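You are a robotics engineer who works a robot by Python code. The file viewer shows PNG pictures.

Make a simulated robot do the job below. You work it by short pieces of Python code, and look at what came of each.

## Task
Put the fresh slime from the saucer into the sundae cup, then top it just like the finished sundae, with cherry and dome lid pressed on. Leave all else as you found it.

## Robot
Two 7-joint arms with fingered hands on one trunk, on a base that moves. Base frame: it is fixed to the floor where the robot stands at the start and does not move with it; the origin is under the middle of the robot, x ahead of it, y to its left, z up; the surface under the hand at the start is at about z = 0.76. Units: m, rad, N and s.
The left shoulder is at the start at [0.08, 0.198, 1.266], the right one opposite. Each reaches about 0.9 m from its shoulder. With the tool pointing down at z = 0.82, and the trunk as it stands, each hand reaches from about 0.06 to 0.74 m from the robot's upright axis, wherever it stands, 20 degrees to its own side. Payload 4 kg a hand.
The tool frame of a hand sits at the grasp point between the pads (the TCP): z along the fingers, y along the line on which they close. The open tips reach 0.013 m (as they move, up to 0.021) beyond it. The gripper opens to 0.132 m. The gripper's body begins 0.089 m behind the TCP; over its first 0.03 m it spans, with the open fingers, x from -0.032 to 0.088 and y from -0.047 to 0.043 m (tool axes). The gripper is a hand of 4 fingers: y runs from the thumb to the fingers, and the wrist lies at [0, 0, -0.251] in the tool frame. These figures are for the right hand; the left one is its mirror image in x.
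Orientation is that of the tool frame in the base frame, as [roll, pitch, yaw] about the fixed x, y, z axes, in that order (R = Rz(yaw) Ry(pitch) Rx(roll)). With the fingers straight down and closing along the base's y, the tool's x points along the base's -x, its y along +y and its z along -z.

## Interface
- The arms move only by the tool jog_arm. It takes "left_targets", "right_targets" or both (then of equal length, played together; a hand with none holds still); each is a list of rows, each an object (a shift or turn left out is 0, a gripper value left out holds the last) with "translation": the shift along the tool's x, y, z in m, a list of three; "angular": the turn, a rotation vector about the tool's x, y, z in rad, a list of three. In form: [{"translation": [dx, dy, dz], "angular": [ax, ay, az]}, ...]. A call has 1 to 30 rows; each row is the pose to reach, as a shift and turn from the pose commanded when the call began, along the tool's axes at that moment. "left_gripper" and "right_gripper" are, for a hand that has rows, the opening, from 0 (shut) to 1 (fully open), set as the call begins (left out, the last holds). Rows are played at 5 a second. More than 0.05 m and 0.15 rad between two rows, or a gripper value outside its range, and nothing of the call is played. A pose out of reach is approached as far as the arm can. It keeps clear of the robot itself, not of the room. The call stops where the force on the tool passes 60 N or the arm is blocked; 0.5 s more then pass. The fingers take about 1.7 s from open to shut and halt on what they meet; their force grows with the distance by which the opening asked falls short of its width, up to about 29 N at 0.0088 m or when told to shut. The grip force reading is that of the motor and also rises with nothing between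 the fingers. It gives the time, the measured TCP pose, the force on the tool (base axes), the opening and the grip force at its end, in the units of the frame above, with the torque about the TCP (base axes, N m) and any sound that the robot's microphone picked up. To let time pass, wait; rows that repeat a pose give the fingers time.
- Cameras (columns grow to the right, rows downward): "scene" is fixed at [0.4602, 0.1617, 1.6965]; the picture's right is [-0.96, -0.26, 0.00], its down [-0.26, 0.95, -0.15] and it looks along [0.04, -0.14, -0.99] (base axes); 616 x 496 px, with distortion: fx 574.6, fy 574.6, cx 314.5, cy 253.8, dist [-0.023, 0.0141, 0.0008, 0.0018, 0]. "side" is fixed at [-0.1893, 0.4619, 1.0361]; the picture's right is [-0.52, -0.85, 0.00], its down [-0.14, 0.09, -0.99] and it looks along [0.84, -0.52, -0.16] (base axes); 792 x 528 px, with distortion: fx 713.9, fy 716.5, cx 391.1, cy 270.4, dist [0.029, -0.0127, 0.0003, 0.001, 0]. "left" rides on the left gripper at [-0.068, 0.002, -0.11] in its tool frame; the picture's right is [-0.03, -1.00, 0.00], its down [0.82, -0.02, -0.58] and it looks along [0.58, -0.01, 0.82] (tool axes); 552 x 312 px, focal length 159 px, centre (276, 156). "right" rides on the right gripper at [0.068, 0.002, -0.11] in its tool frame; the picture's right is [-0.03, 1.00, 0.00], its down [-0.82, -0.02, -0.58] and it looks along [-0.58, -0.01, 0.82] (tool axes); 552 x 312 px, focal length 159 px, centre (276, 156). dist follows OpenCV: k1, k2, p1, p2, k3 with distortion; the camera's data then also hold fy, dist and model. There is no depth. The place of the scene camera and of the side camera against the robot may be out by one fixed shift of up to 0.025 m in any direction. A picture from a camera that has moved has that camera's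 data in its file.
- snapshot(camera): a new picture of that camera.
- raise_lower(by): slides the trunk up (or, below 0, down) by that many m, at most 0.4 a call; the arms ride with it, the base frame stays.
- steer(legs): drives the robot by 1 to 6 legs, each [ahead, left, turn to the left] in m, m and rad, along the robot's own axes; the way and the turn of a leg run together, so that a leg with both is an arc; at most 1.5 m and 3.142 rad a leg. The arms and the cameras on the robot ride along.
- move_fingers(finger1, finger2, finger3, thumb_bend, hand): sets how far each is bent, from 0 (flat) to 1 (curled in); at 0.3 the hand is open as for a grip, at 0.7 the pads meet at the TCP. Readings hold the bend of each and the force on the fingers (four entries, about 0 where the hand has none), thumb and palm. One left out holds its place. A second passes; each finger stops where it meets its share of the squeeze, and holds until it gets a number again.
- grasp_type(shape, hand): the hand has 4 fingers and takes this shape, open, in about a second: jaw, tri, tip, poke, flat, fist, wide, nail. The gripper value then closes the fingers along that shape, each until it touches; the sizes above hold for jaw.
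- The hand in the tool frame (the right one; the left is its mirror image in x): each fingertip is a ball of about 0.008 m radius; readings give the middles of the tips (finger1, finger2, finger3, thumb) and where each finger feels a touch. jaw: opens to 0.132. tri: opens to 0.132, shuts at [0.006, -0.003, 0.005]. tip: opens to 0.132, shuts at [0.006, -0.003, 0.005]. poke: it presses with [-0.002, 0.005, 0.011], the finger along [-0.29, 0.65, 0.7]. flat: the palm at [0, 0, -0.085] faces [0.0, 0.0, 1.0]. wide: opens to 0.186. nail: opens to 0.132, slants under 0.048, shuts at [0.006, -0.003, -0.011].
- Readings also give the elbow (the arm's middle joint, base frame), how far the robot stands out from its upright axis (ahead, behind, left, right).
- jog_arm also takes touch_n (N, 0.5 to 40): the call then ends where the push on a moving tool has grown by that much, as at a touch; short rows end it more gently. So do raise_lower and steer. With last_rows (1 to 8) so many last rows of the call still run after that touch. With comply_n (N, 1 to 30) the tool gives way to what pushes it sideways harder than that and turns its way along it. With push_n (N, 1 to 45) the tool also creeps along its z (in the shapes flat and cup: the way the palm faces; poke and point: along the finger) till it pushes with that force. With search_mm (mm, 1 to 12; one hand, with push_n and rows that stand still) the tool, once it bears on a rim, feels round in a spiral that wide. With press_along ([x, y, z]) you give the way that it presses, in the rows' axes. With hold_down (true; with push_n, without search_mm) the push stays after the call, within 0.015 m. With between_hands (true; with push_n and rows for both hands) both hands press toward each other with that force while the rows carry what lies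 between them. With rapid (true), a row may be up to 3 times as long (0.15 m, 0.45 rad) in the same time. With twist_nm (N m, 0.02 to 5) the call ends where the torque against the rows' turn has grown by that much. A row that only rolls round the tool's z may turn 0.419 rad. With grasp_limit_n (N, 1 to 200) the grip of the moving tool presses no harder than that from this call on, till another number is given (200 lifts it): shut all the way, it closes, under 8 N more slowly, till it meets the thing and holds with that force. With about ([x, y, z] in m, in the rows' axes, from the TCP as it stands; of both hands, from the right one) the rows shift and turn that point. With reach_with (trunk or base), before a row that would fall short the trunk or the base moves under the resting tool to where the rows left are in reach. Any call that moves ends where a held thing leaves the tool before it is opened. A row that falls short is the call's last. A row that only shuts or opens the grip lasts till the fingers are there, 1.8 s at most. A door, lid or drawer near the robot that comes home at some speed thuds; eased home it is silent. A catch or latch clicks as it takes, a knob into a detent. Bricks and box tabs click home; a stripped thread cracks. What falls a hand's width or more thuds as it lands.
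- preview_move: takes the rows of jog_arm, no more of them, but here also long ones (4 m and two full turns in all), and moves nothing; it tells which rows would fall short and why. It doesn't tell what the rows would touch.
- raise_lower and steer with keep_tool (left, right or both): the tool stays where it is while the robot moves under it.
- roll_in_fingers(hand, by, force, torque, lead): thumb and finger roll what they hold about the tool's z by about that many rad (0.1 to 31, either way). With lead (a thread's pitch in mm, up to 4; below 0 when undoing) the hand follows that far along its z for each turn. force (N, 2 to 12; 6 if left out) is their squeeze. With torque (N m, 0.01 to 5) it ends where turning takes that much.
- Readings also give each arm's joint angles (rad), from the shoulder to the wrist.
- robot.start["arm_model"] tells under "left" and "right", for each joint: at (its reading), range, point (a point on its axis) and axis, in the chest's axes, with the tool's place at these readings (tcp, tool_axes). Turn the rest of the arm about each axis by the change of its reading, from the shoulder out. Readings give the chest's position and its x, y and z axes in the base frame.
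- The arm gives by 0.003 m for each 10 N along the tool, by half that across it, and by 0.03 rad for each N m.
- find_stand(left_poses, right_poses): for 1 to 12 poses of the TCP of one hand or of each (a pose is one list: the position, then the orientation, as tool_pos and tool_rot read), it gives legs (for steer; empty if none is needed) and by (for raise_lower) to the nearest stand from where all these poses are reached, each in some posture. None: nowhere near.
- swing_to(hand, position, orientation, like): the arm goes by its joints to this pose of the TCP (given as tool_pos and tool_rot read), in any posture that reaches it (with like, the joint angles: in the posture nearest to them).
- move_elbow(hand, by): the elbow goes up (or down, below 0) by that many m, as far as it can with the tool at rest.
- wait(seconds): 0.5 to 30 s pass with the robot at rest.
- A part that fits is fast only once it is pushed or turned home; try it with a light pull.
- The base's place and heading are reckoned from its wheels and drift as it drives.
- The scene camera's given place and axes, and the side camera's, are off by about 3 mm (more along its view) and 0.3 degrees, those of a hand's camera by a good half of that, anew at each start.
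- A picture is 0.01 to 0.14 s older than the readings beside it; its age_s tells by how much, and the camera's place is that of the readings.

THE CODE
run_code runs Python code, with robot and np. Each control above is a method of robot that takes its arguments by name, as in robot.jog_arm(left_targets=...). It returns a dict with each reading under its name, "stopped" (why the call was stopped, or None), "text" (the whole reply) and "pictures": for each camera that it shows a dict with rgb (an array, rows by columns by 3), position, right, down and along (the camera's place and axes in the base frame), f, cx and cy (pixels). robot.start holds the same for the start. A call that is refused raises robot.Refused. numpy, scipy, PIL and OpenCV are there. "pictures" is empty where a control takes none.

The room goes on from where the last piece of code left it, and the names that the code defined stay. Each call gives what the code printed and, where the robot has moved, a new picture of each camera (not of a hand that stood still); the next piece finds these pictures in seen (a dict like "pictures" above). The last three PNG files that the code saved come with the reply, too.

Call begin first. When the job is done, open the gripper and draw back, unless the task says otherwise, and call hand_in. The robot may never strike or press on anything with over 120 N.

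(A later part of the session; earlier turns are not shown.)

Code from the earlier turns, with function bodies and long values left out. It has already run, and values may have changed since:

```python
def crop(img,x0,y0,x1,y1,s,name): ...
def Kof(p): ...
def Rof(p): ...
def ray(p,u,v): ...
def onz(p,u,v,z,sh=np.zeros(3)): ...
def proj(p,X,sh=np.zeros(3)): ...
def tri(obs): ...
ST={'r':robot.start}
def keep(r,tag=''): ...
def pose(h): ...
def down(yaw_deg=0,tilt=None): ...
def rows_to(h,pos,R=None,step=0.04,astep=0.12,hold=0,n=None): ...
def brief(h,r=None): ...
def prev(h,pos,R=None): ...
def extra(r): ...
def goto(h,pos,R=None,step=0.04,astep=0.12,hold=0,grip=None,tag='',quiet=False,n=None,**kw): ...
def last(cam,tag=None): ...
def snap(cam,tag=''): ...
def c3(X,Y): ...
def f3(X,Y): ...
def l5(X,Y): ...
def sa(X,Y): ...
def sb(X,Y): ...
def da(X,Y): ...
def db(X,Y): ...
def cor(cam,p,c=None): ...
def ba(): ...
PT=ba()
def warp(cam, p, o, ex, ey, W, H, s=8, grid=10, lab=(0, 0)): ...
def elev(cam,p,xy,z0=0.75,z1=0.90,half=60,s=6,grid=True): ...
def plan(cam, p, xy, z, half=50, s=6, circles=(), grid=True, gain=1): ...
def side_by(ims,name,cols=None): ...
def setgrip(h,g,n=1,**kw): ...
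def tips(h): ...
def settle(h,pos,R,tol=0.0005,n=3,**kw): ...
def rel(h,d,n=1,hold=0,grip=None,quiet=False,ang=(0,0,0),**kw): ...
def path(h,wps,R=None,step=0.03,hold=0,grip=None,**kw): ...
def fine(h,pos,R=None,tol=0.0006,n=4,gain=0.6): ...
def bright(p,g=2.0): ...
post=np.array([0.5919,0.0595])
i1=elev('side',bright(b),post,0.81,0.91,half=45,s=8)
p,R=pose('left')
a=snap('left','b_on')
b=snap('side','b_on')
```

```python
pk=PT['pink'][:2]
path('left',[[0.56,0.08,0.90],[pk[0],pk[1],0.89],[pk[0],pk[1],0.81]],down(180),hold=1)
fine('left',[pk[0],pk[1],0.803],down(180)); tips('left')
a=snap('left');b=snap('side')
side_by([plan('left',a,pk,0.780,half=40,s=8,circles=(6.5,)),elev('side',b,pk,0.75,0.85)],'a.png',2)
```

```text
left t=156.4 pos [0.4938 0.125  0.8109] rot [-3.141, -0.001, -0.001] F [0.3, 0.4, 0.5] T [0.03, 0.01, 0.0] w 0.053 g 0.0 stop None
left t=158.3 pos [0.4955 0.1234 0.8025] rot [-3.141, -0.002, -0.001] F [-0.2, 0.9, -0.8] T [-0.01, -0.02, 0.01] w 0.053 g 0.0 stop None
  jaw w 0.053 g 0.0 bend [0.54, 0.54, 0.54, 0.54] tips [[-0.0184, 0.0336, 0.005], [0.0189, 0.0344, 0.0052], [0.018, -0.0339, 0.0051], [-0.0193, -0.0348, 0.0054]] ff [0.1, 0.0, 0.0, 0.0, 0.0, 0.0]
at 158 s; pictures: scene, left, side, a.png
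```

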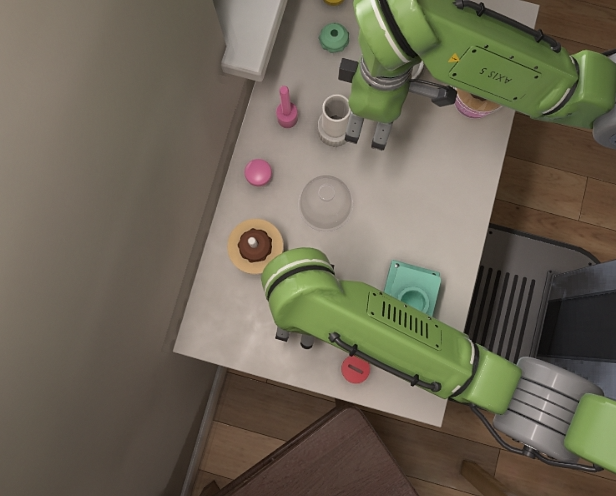

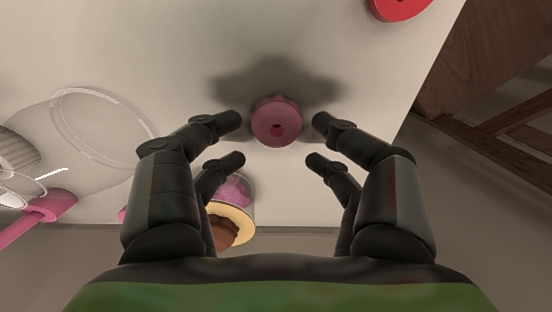

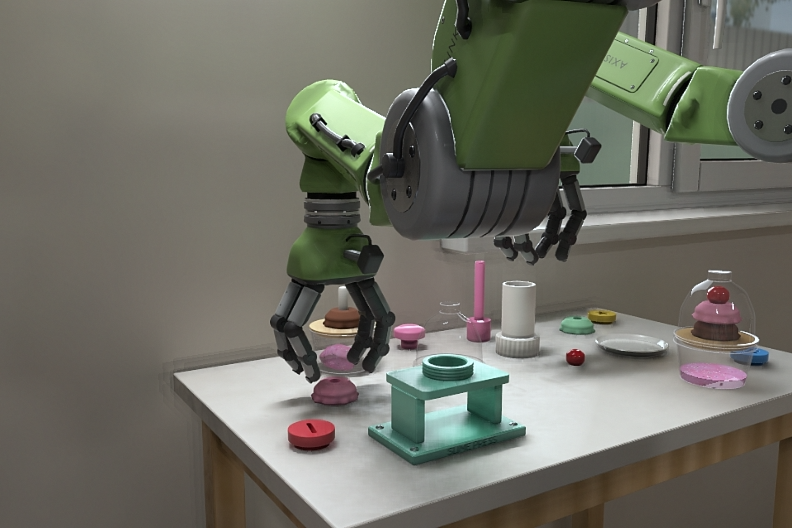

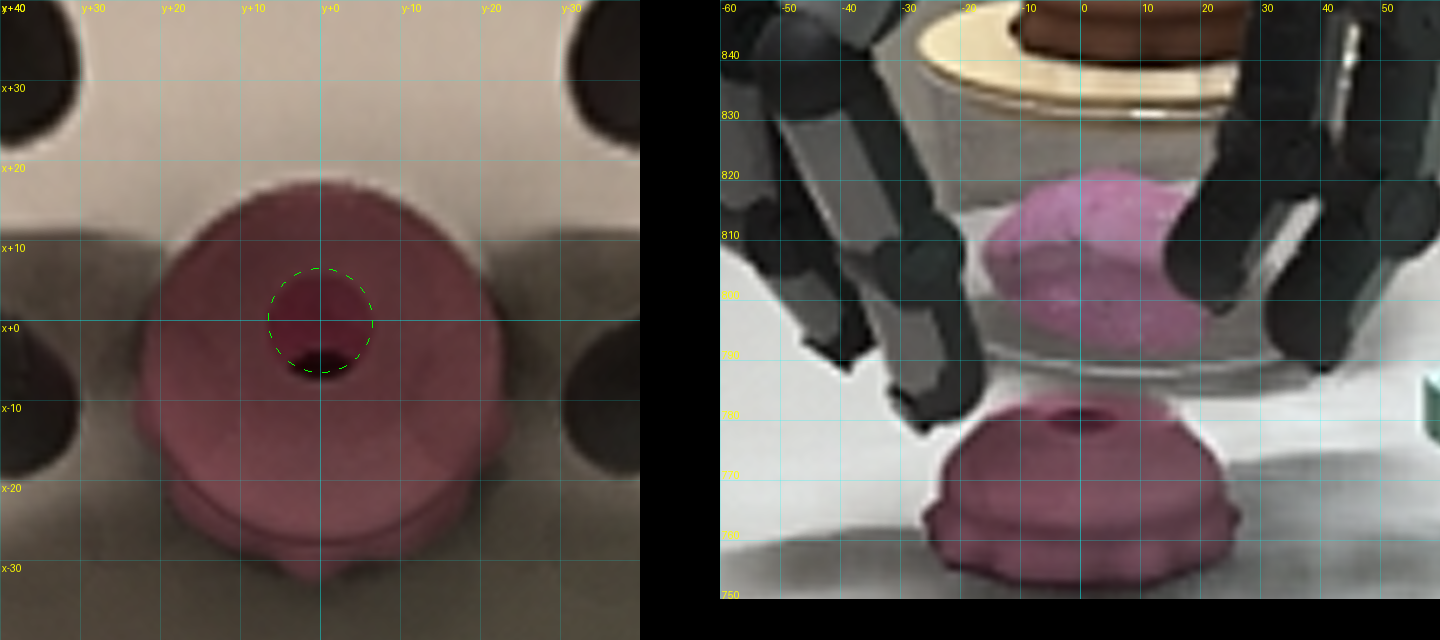

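```python
rel('left',[-0.003,0.0002,-0.021],n=4,touch_n=3); 
rel('left',[0,0,-0.009],n=6,touch_n=2.5); tips('left')
rel('left',[0,0,0.0006],hold=1)
setgrip('left',0.33,grasp_limit_n=10); tips('left')
rel('left',[0,0,0],grip=0.1,hold=6,grasp_limit_n=10); tips('left')
rel('left',[0,0,0.02],n=3); tips('left')
if ST['r']['left_gripper_width']>0.025:
    path('left',[[pk[0],pk[1],0.895],[post[0]+0.02,post[1]+0.02,0.895],[post[0]+0.03,post[1],0.887]],down(180),hold=1)
    fine('left',[post[0]+0.03,post[1],0.885],down(180),tol=0.001); tips('left')
a=snap('left','ph');b=snap('side','ph')
p,R=pose('left')
side_by([plan('left',bright(a,1.5),p,p[2]+0.008,half=30,s=10,circles=(6.5,)),plan('left',bright(a,1.5),post,0.862,half=30,s=10,circles=(5.6,)),elev('side',bright(b,1.5),p,0.84,0.92,half=40,s=7)],'a.png',2)
```

```text
left t=159.5 pos [0.4902 0.1232 0.781 ] rot [3.141, 0.002, 0.0] F [-0.2, -0.1, -0.5] T [-0.02, 0.0, -0.02] w 0.053 g 0.0 stop None
left t=161.4 pos [0.4899 0.1226 0.7744] rot [3.14, -0.002, 0.0] F [1.2, -0.3, 2.2] T [-0.07, -0.05, 0.0] w 0.0526 g 0.1 stop stopped in row 6 (left hand): the force on the tool changed by as much as was asked; the commanded pose now lies on the row's line, as far along as the tool got
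  jaw w 0.0526 g 0.1 bend [0.54, 0.54, 0.54, 0.54] tips [[-0.0179, 0.036, 0.0063], [0.0177, 0.0343, 0.0062], [0.0175, -0.0344, 0.0063], [-0.0193, -0.0348, 0.0054]] ff [0.7, 0.8, 0.5, 0.0, 0.0, 0.1]
left t=161.9 pos [0.4898 0.1229 0.7743] rot [3.14, -0.001, 0.0] F [0.5, -0.7, 2.9] T [0.06, -0.05, -0.04] w 0.0529 g 0.0 stop None
  jaw w 0.0442 g 0.1 bend [0.56, 0.56, 0.56, 0.57] tips [[-0.018, 0.0318, 0.0057], [0.0176, 0.0312, 0.0058], [0.0184, -0.0292, 0.0063], [-0.0183, -0.0315, 0.0057]] ff [0.9, 0.6, 0.9, 0.1, 0.0, 0.1]
left t=165.2 pos [0.4897 0.1228 0.7742] rot [3.14, -0.002, 0.001] F [-0.1, 0.4, 0.5] T [0.01, -0.04, 0.02] w 0.0291 g 9.8 stop None
  jaw w 0.0291 g 9.8 bend [0.61, 0.61, 0.61, 0.61] tips [[-0.0184, 0.0237, 0.0048], [0.018, 0.023, 0.0052], [0.0175, -0.0225, 0.0053], [-0.0196, -0.0218, 0.0054]] ff [9.1, 11.2, 8.3, 0.0, 10.2, 0.0]
left t=166.3 pos [0.4888 0.1241 0.7943] rot [3.14, -0.002, 0.001] F [0.9, -0.5, -0.3] T [0.0, 0.0, 0.02] w 0.0291 g 10.1 stop None
  jaw w 0.0291 g 10.1 bend [0.61, 0.61, 0.61, 0.61] tips [[-0.0184, 0.0237, 0.0048], [0.018, 0.023, 0.0052], [0.0175, -0.0225, 0.0053], [-0.0196, -0.0218, 0.0054]] ff [9.2, 10.2, 8.3, 0.0, 10.2, 0.1]
left t=169.0 pos [0.6247 0.0587 0.8869] rot [3.14, 0.006, 0.0] F [0.0, -0.3, 0.1] T [0.0, 0.02, -0.01] w 0.0291 g 9.6 stop None
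left t=172.6 pos [0.6212 0.0587 0.8847] rot [3.136, -0.002, -0.002] F [-0.2, -0.2, -1.0] T [-0.01, -0.03, 0.0] w 0.0292 g 9.8 stop None
  jaw w 0.0292 g 9.8 bend [0.61, 0.61, 0.61, 0.61] tips [[-0.0188, 0.0231, 0.0055], [0.018, 0.023, 0.0052], [0.0175, -0.0225, 0.0053], [-0.0196, -0.0218, 0.0054]] ff [8.8, 10.9, 7.9, 0.1, 11.8, 0.0]
at 173 s; pictures: scene, left, side, a.png
```

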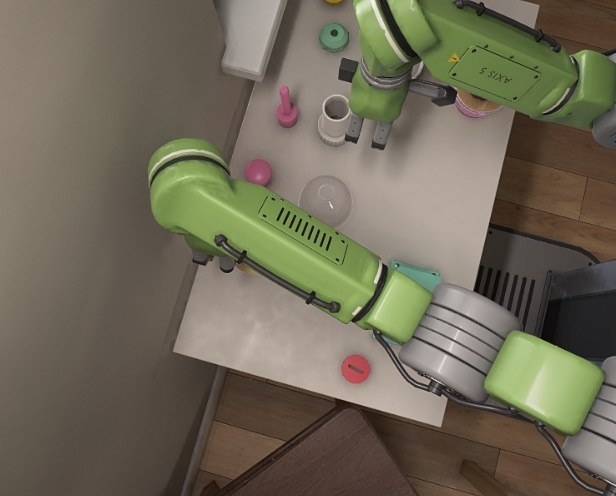

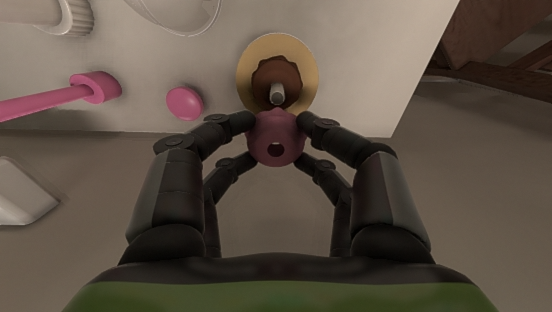

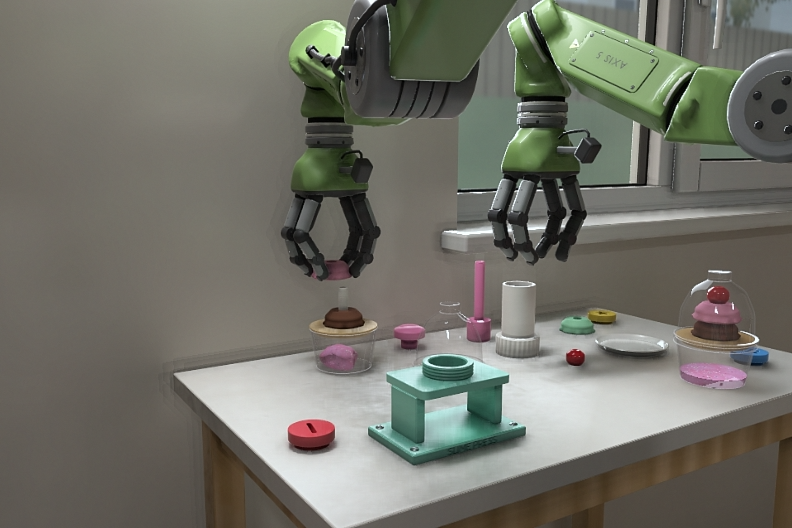

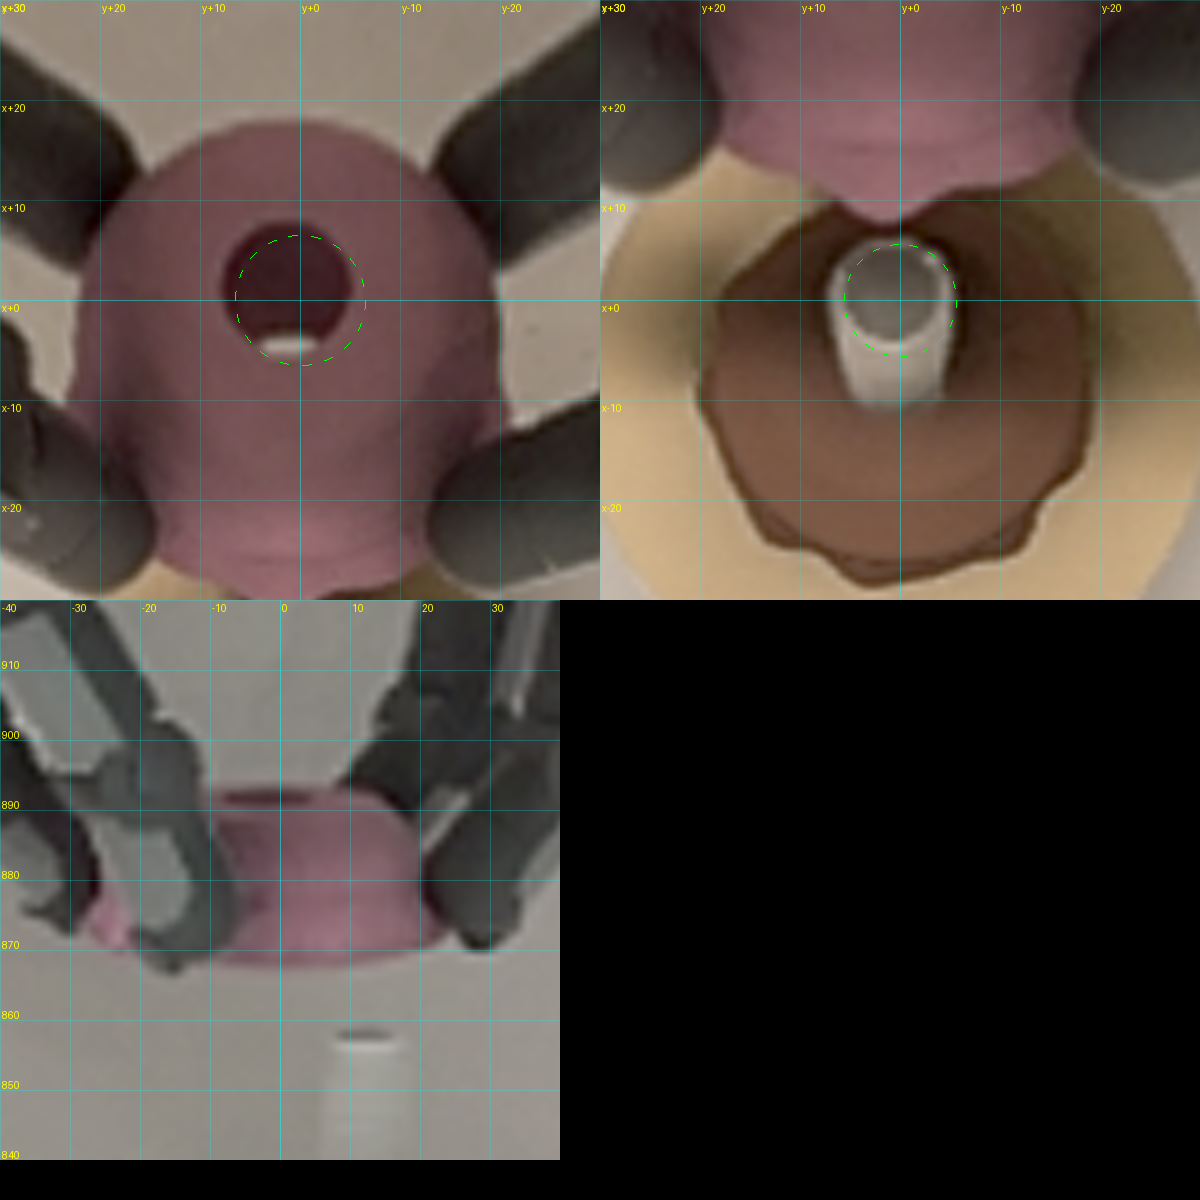

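```python
post=np.array([0.5924,0.0601]); t=np.array([0.5912,0.0589])
rel('left',[t[0]-p[0],t[1]-p[1],-0.003],n=3,hold=1)
fine('left',[t[0],t[1],0.879],down(180),tol=0.0005)
b=snap('side')
i1=elev('side',bright(b,1.5),post,0.81,0.91,half=45,s=7)
p,R=pose('left')
if np.abs(p[:2]-t).max()<0.0012:
    rel('left',[0,0,-0.014],n=10,touch_n=2.5); tips('left')
a=snap('left');b=snap('side'); p,R=pose('left')
side_by([i1,elev('side',bright(b,1.5),post,0.81,0.91,half=45,s=7)],'a.png',2)
```

```text
left t=173.9 pos [0.5924 0.0598 0.8839] rot [3.136, -0.004, -0.002] F [0.5, -0.5, -0.2] T [0.0, -0.01, 0.01] w 0.0292 g 9.8 stop None
left t=177.5 pos [0.5904 0.0586 0.8787] rot [-3.139, 0.001, 0.001] F [0.9, -1.2, -0.2] T [-0.03, 0.0, -0.01] w 0.0292 g 9.6 stop None
left t=180.0 pos [0.5914 0.06   0.8664] rot [-3.139, 0.001, 0.001] F [0.0, 0.7, 0.5] T [0.02, -0.01, 0.01] w 0.0292 g 10.5 stop None
  jaw w 0.0292 g 10.5 bend [0.61, 0.61, 0.61, 0.61] tips [[-0.0188, 0.0231, 0.0055], [0.018, 0.023, 0.0052], [0.0175, -0.0225, 0.0053], [-0.0196, -0.0218, 0.0054]] ff [8.7, 11.0, 8.0, 0.0, 11.9, 0.1]
at 180 s; pictures: scene, left, side, a.png
```

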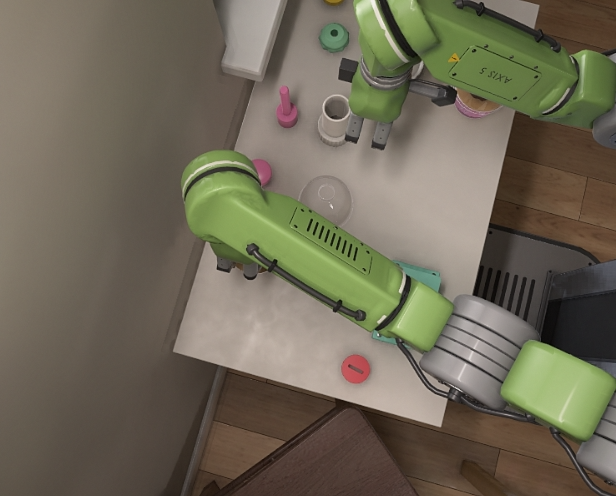

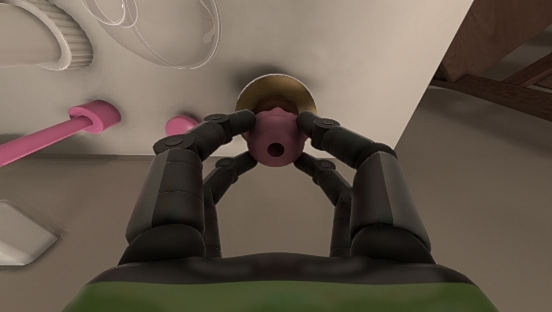

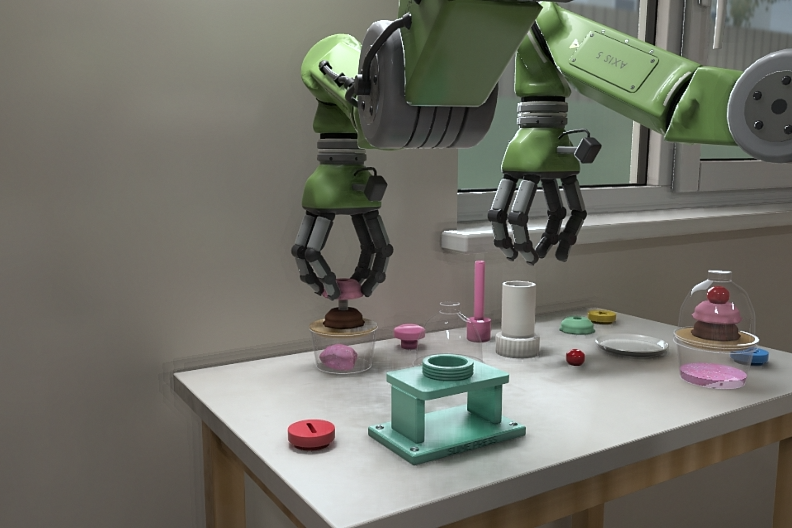

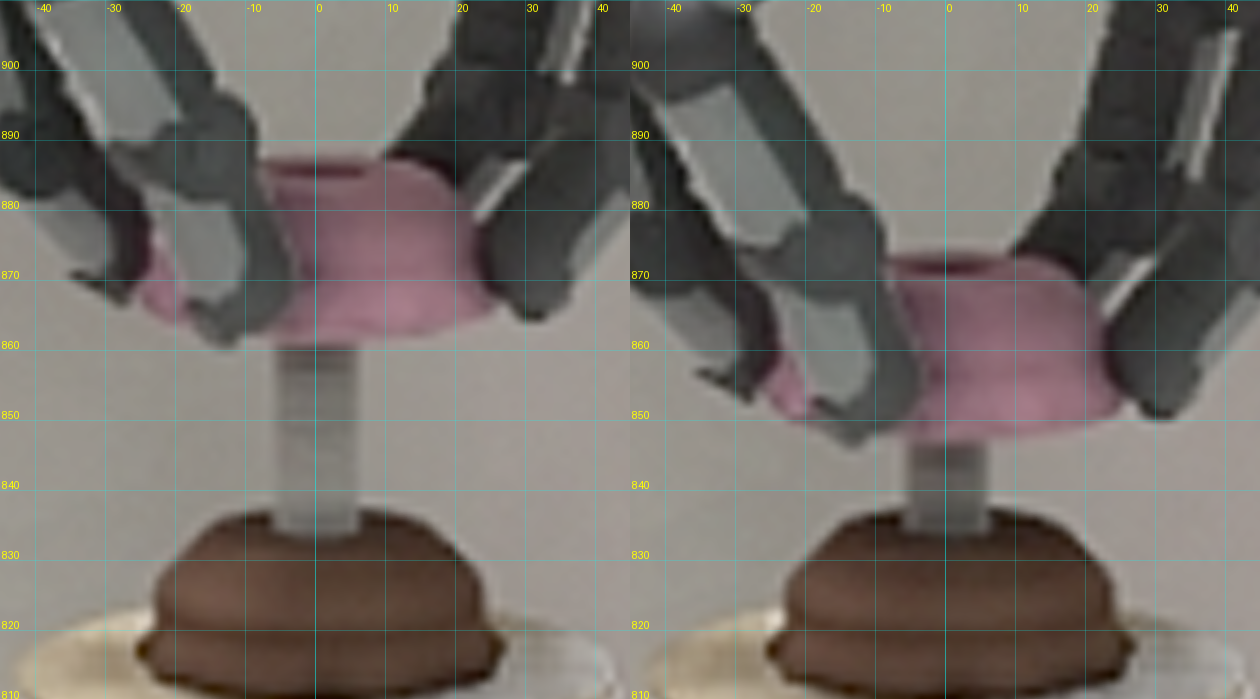

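```python
r=rel('left',[0,0,-0.0195],n=10,touch_n=2.5); tips('left')
p,R=pose('left')
if p[2]<0.852:
    setgrip('left',0.40); tips('left')
    rel('left',[0,0,0.045],n=4,hold=1)
a=snap('left','p_on');b=snap('side','p_on')
path('left',[[0.58,0.10,0.905],[0.46,0.30,0.93]],down(180),step=0.04)
c=snap('scene','p_on'); b=snap('side','p_on')
side_by([elev('side',bright(b,1.3),post,0.78,0.88,half=50,s=6),plan('left',bright(a,1.5),post,0.862,half=30,s=10,circles=(5.6,)),plan('scene',c,post,0.862,half=30,s=10,circles=(5.6,)),elev('side',b,PT['cherry'],0.75,0.80,half=25,s=12)],'a.png',2)
```

```text
left t=182.7 pos [0.5918 0.0593 0.8476] rot [-3.139, 0.001, 0.001] F [0.6, 0.1, 0.3] T [0.04, -0.02, 0.01] w 0.0296 g 10.3 stop stopped in row 10 (left hand): the force on the tool changed by as much as was asked; the commanded pose now lies on the row's line, as far along as the tool got
  jaw w 0.0296 g 10.3 bend [0.61, 0.61, 0.61, 0.61] tips [[-0.0188, 0.0231, 0.0055], [0.018, 0.023, 0.0052], [0.0175, -0.0225, 0.0053], [-0.0196, -0.0218, 0.0054]] ff [9.4, 11.1, 8.4, 0.0, 12.2, 0.0]
  jaw w 0.052 g 0.1 bend [0.54, 0.54, 0.54, 0.54] tips [[-0.0176, 0.0341, 0.0041], [0.0179, 0.0345, 0.0049], [0.0182, -0.0344, 0.0055], [-0.0186, -0.0345, 0.0054]] ff [0.1, 0.0, 0.0, 0.0, 0.0, 0.0]
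left t=185.2 pos [0.5918 0.0595 0.8941] rot [3.138, -0.002, -0.001] F [0.6, 0.0, -0.8] T [-0.05, 0.02, 0.04] w 0.052 g 0.0 stop None
left t=187.4 pos [0.4589 0.3005 0.9303] rot [-3.137, 0.007, 0.0] F [0.4, 0.3, 0.3] T [-0.04, -0.01, -0.01] w 0.0521 g 0.1 stop None
at 187 s; pictures: scene, left, side, a.png
```

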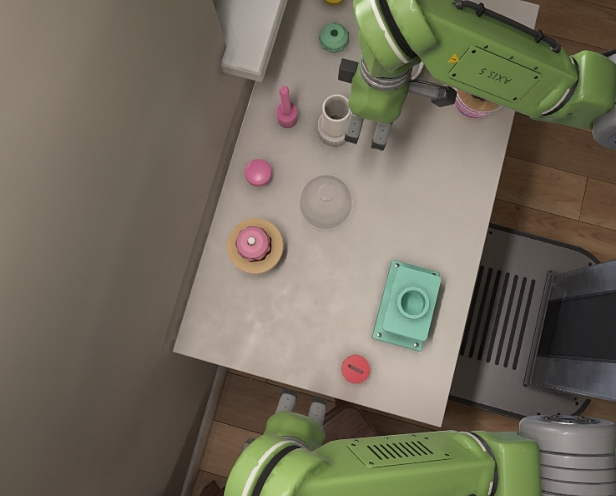

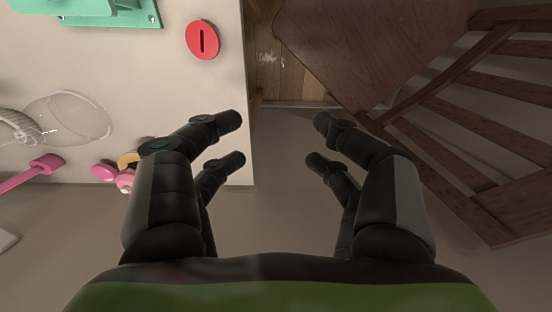

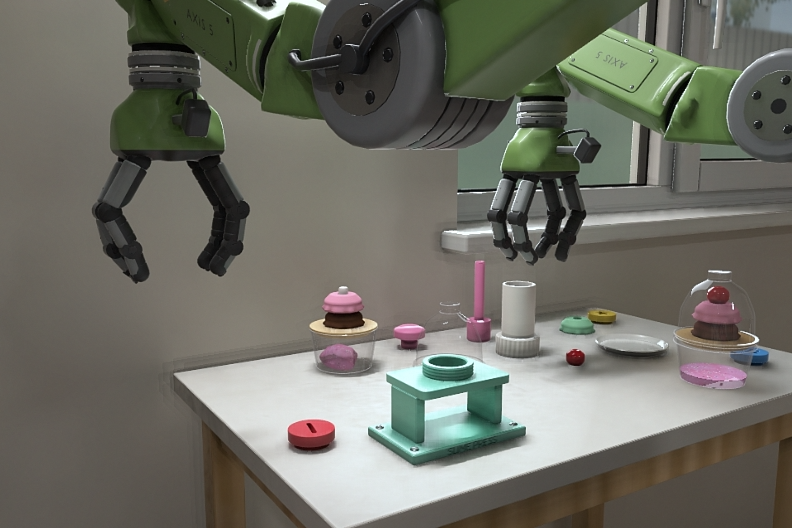

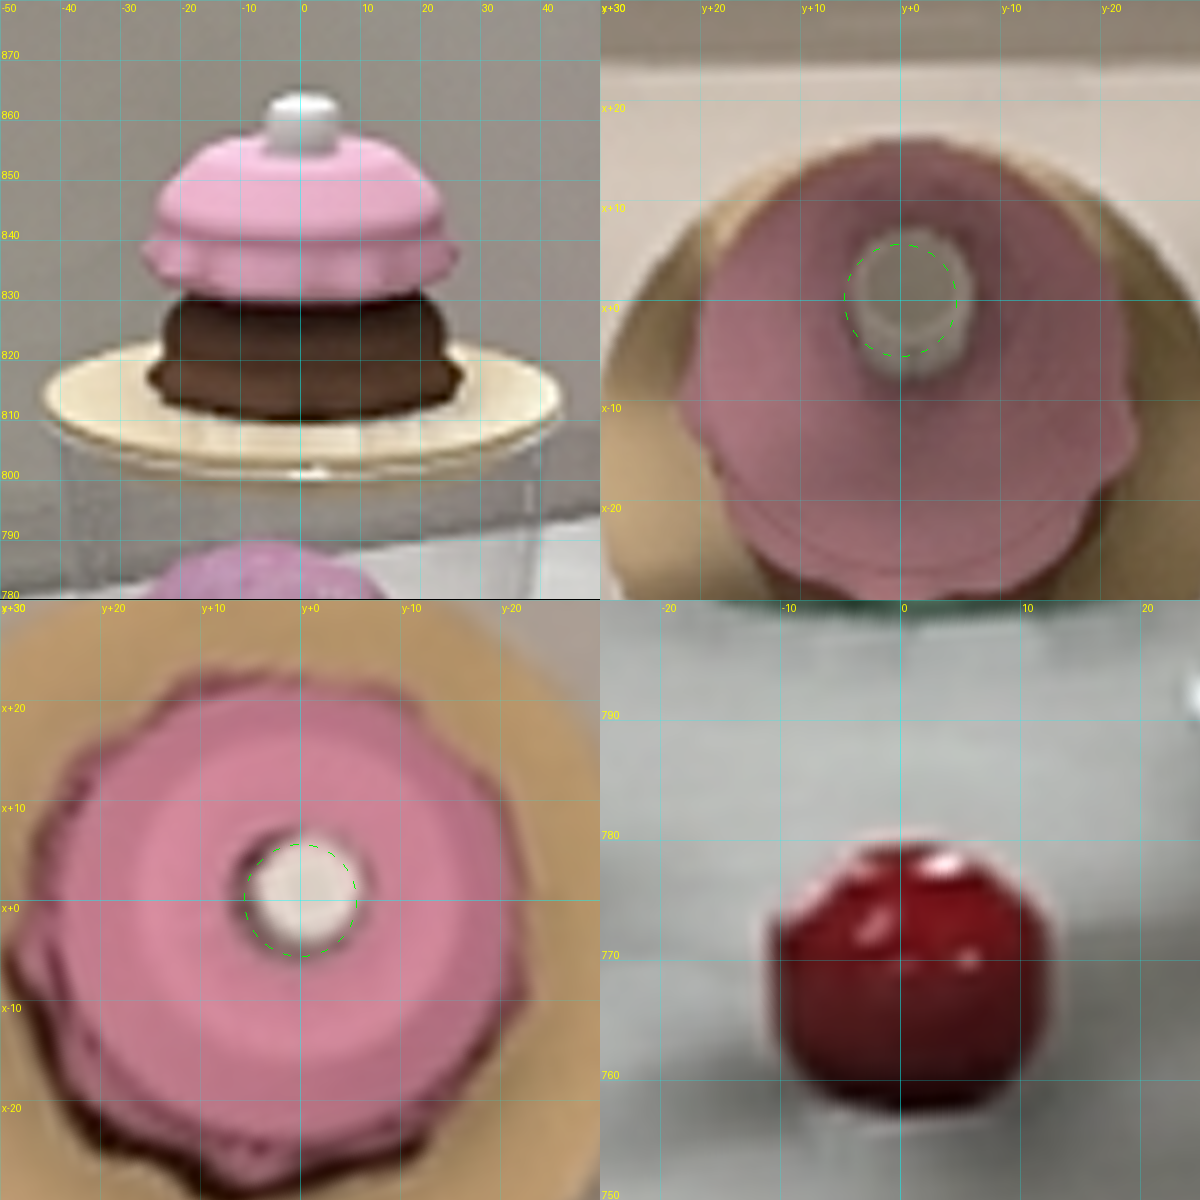

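```python
post=np.array([0.5929,0.0594]); ch=np.array([0.4479,-0.2008])
R20=down(20)
def tcp_for(xy,R,z): 
    o=R.apply([0.018,0,0]); return np.array([xy[0]-o[0],xy[1]-o[1],z])
setgrip('right',0.30)
goto('right',tcp_for(ch,R20,0.89),R20,hold=1)
goto('right',tcp_for(ch,R20,0.805),R20,step=0.008,touch_n=3)
fine('right',tcp_for(ch,R20,0.80),R20); tips('right')
a=snap('right');b=snap('side')
side_by([plan('right',a,ch,0.768,half=30,s=10,circles=(12,)),elev('side',b,ch,0.75,0.85)],'a.png',2)
```

```text
right t=189.1 pos [ 0.4647 -0.1971  0.8907] rot [-3.14, 0.005, -2.791] F [-0.1, 0.2, -0.3] T [-0.05, 0.0, -0.01] w 0.0397 g 0.0 stop None
  > right joints allow a turn about the tool's z of: [2.967, -3.491]
right t=192.9 pos [ 0.4652 -0.1931  0.8045] rot [3.14, -0.005, -2.795] F [0.0, 0.4, 0.5] T [0.0, -0.03, 0.02] w 0.0397 g 0.0 stop None
  > right joints allow a turn about the tool's z of: [2.618, -3.665]
right t=195.2 pos [ 0.4636 -0.1949  0.7993] rot [-3.139, 0.002, -2.794] F [0.7, -1.1, 0.8] T [0.02, 0.0, 0.0] w 0.0397 g 0.1 stop None
  jaw w 0.0397 g 0.1 bend [0.58, 0.58, 0.58, 0.58] tips [[0.0183, 0.0277, 0.0047], [-0.0183, 0.0278, 0.0048], [-0.0177, -0.0267, 0.0054], [0.0171, -0.0286, 0.0053]] ff [0.0, 0.0, 0.1, 0.1, 0.0, 0.1]
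at 195 s; pictures: scene, right, side, a.png
```

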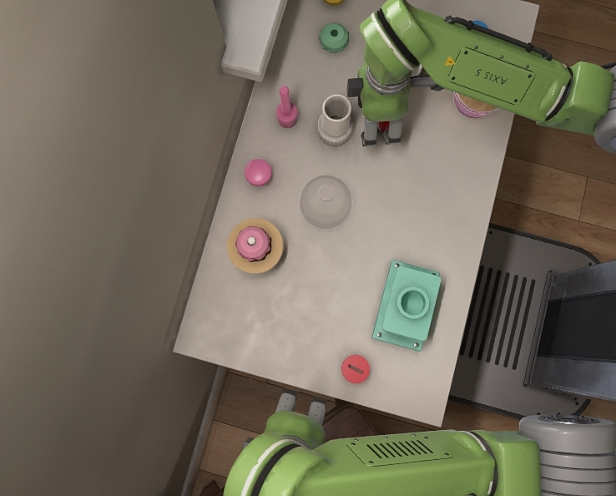

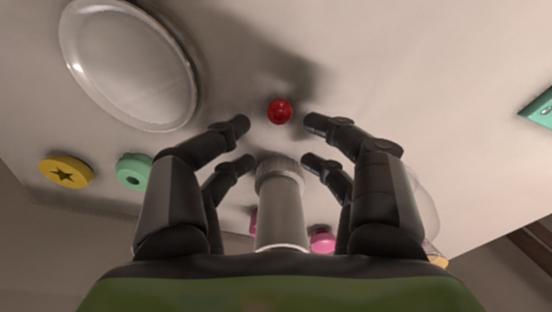

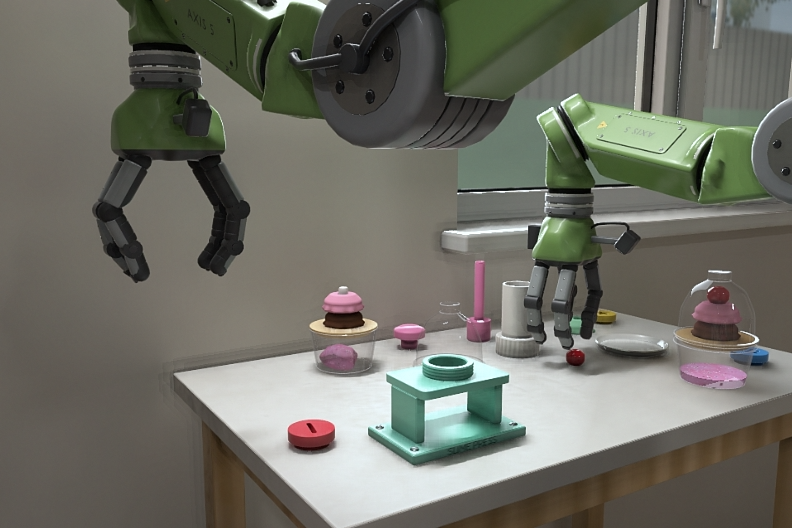

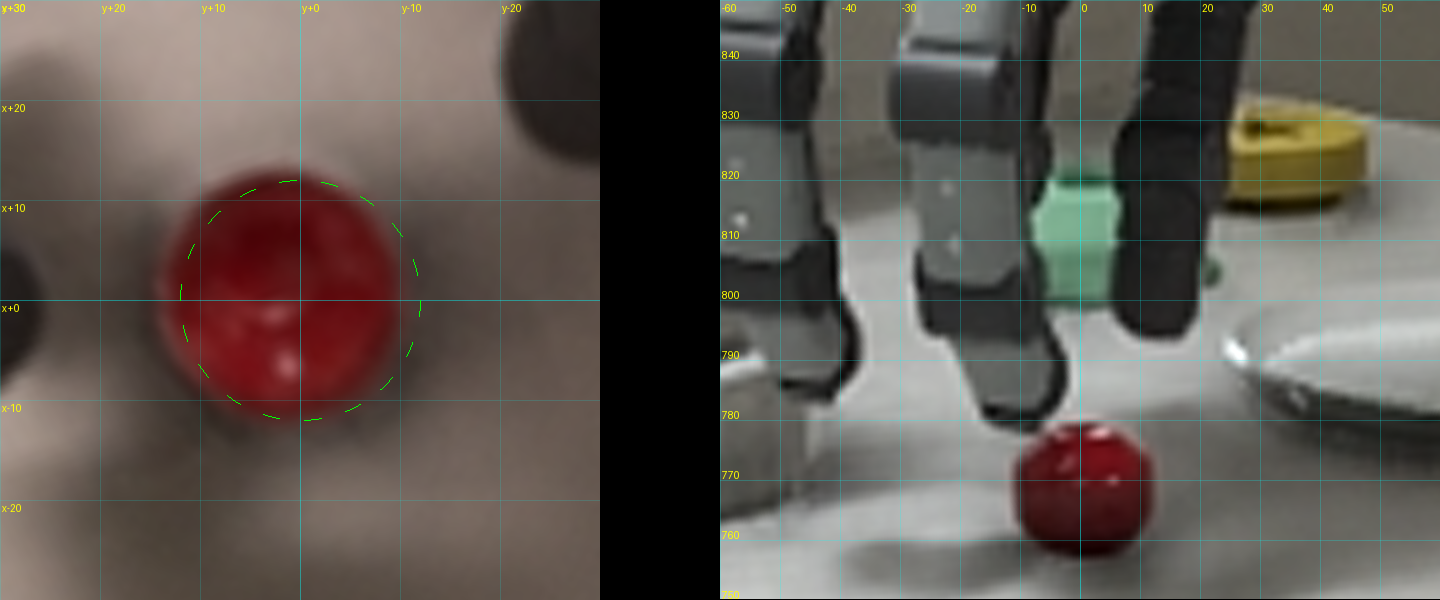

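```python
ch=np.array([0.4482,-0.1993])
p,R=pose('right'); t=tcp_for(ch,R20,0.779)
rel('right',(t-p)*[0.7,0.7,1],n=4,touch_n=3)
rel('right',[0,0,-0.0035],n=3,touch_n=2.5); tips('right')
def tipw(h):
    p,R=pose(h); return p+R.apply(np.array(ST['r'][h+'_fingertips']))
a=snap('right');b=snap('side')
p,R=pose('right'); m=p+R.apply([0.018,0,0.005]); print(m)
side_by([plan('right',a,m,0.769,half=30,s=10,circles=(12,)),elev('side',b,m,0.75,0.85)],'a.png',2)
```

```text
right t=196.4 pos [ 0.4658 -0.1937  0.7795] rot [-3.139, 0.0, -2.794] F [-0.6, -0.1, -0.7] T [0.01, -0.02, 0.03] w 0.0397 g 0.1 stop None
right t=197.3 pos [ 0.4665 -0.1945  0.776 ] rot [-3.139, 0.002, -2.794] F [-0.3, -0.1, -0.8] T [0.02, -0.02, 0.0] w 0.0397 g 0.0 stop None
  jaw w 0.0397 g 0.0 bend [0.58, 0.58, 0.58, 0.58] tips [[0.0183, 0.0277, 0.0047], [-0.0183, 0.0278, 0.0048], [-0.0177, -0.0267, 0.0054], [0.0171, -0.0286, 0.0053]] ff [0.0, 0.1, 0.0, 0.1, 0.0, 0.0]
[ 0.4496 -0.2006  0.771 ]
at 197 s; pictures: scene, right, side, a.png
```

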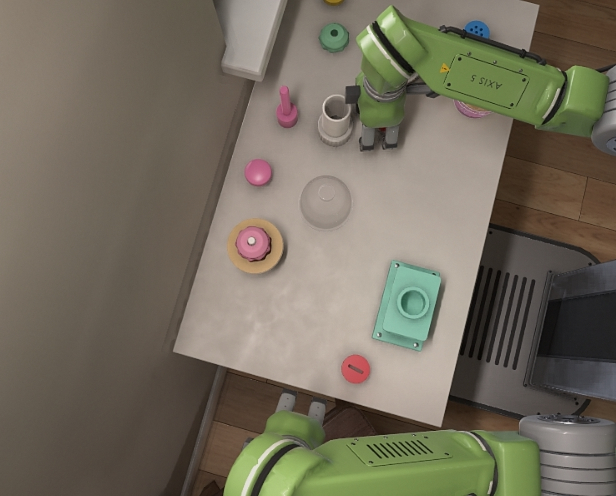

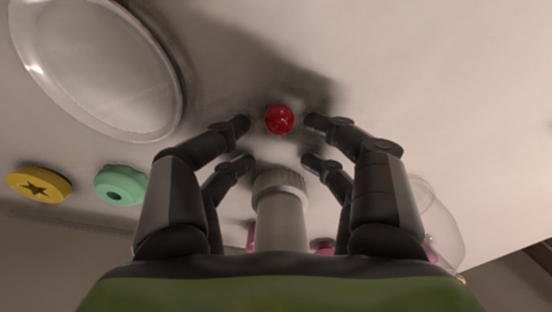

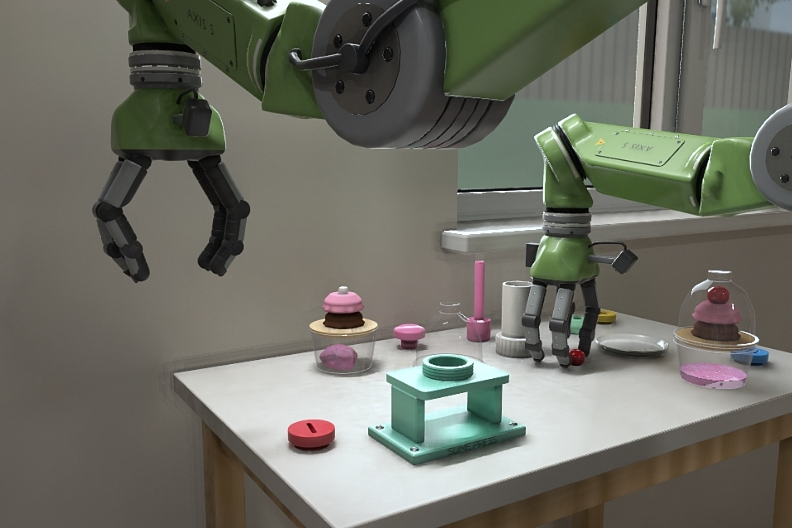

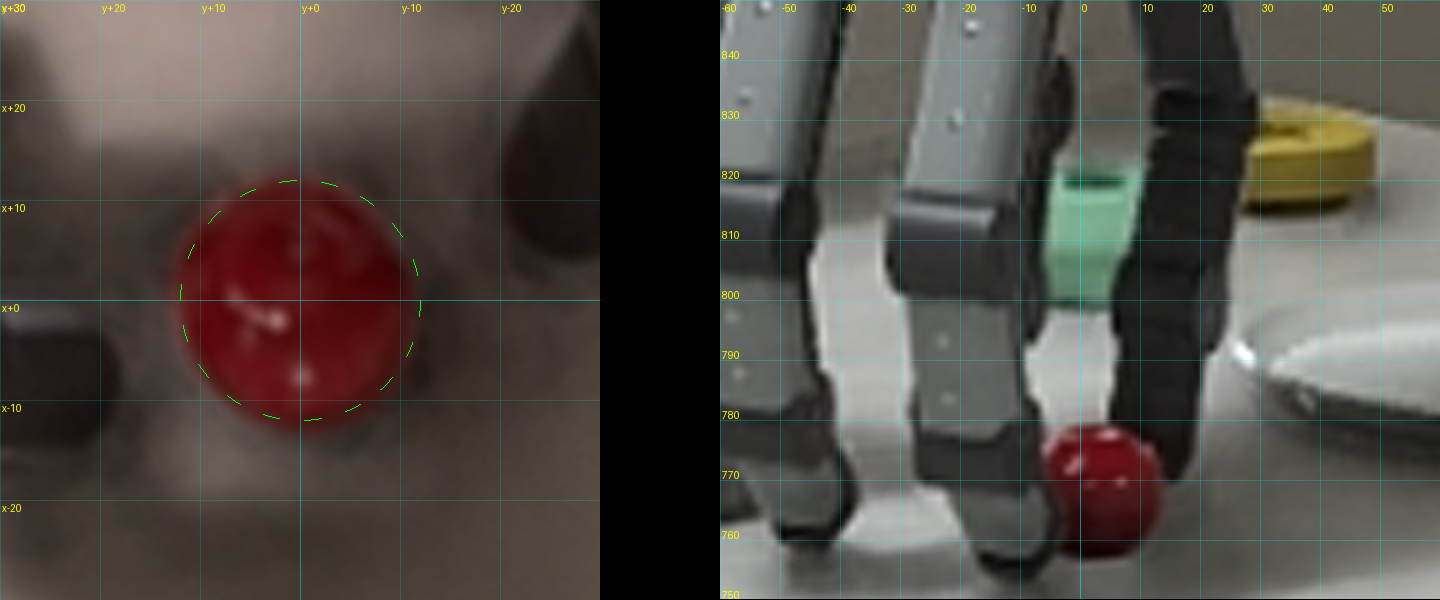

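```python
d=-0.0012*np.array([0.94,0.34,0])+0.001*np.array([-0.34,0.94,0])+[0,0,-0.0012]
rel('right',d,hold=1)
setgrip('right',0.225,grasp_limit_n=9); tips('right')
a=snap('right');b=snap('side')
p,R=pose('right'); m=p+R.apply([0.018,0,0.005]); print(m)
side_by([plan('right',bright(a,1.6),m,0.769,half=30,s=10,circles=(12,)),elev('side',bright(b,1.6),m,0.75,0.81,half=30,s=10)],'a.png',2)
```

```text
right t=198.1 pos [ 0.4656 -0.1935  0.7748] rot [-3.139, 0.002, -2.794] F [-0.8, 0.6, 0.9] T [0.0, 0.03, 0.02] w 0.0397 g 0.0 stop None
  jaw w 0.0277 g 0.1 bend [0.61, 0.63, 0.63, 0.62] tips [[0.0183, 0.0216, 0.0049], [-0.0175, 0.021, 0.0056], [-0.0175, -0.0211, 0.0054], [0.0178, -0.0235, 0.0055]] ff [0.1, 0.1, 0.0, 0.1, 0.0, 0.1]
[ 0.4487 -0.1997  0.7697]
at 199 s; pictures: scene, right, side, a.png
```

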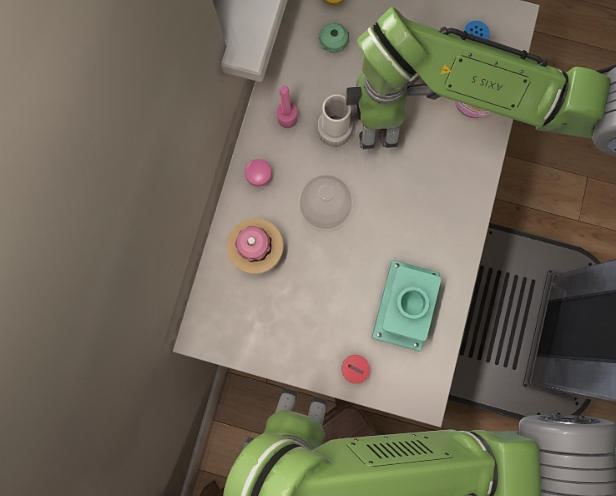

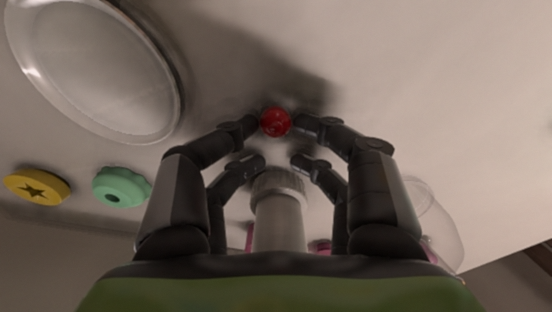

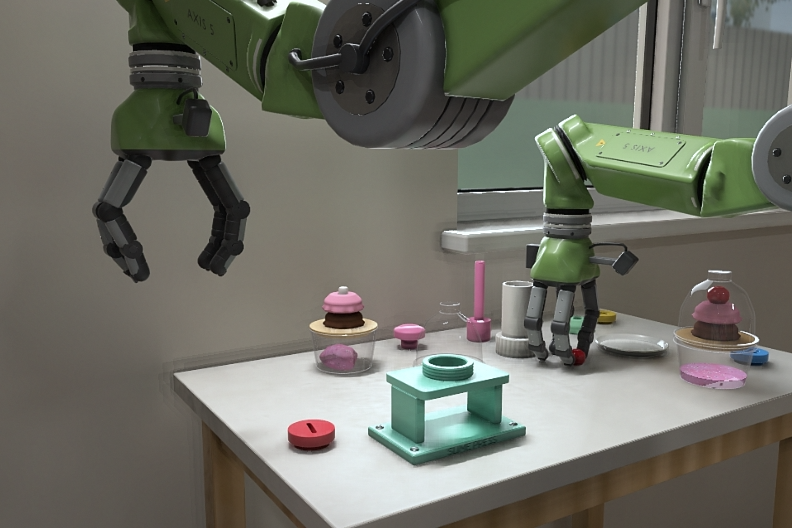

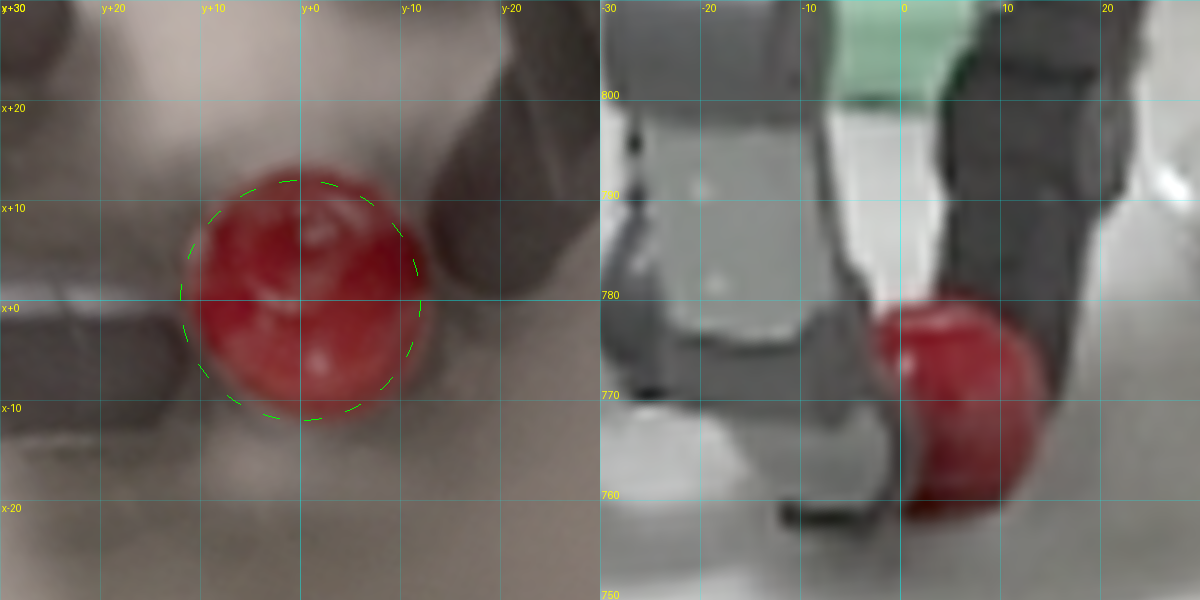

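```python
rel('right',[0,0,0],grip=0.0,hold=7,grasp_limit_n=9); tips('right')
a0=snap('right');b0=snap('side')
p,R=pose('right'); m0=p+R.apply([0.018,0,0.005])
rel('right',[0,0,0.015],n=3,hold=1); tips('right')
a=snap('right');b=snap('side')
p,R=pose('right'); m=p+R.apply([0.018,0,0.005]); print(m)
side_by([plan('right',bright(a0,1.6),m0,0.769,half=30,s=10,circles=(12,)),elev('side',bright(b0,1.6),m0,0.75,0.81,half=30,s=10),plan('right',bright(a,1.6),m,m[2]-0.001,half=30,s=10,circles=(12,)),elev('side',bright(b,1.6),m,0.76,0.82,half=30,s=10)],'a.png',2)
```

```text
right t=201.3 pos [ 0.4656 -0.1936  0.7747] rot [-3.139, 0.002, -2.794] F [-1.1, 0.8, 0.0] T [0.01, 0.0, 0.03] w 0.0116 g 8.9 stop None
  jaw w 0.0116 g 8.9 bend [0.65, 0.71, 0.71, 0.65] tips [[0.0176, 0.017, 0.0053], [-0.0181, 0.0053, 0.0043], [-0.0177, -0.0058, 0.0041], [0.0172, -0.0153, 0.0049]] ff [7.9, 0.0, 0.0, 0.1, 7.9, 0.0]
right t=202.3 pos [ 0.4639 -0.1936  0.7884] rot [-3.139, 0.002, -2.794] F [-0.3, 0.4, 0.4] T [0.0, -0.01, -0.03] w 0.0115 g 9.1 stop None
  jaw w 0.0115 g 9.1 bend [0.65, 0.71, 0.71, 0.65] tips [[0.0176, 0.017, 0.0053], [-0.0181, 0.0053, 0.0043], [-0.0177, -0.0058, 0.0041], [0.0172, -0.0153, 0.0049]] ff [7.9, 0.1, 0.0, 0.0, 7.8, 0.1]
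[ 0.447  -0.1997  0.7834]
at 202 s; pictures: scene, right, side, a.png
```

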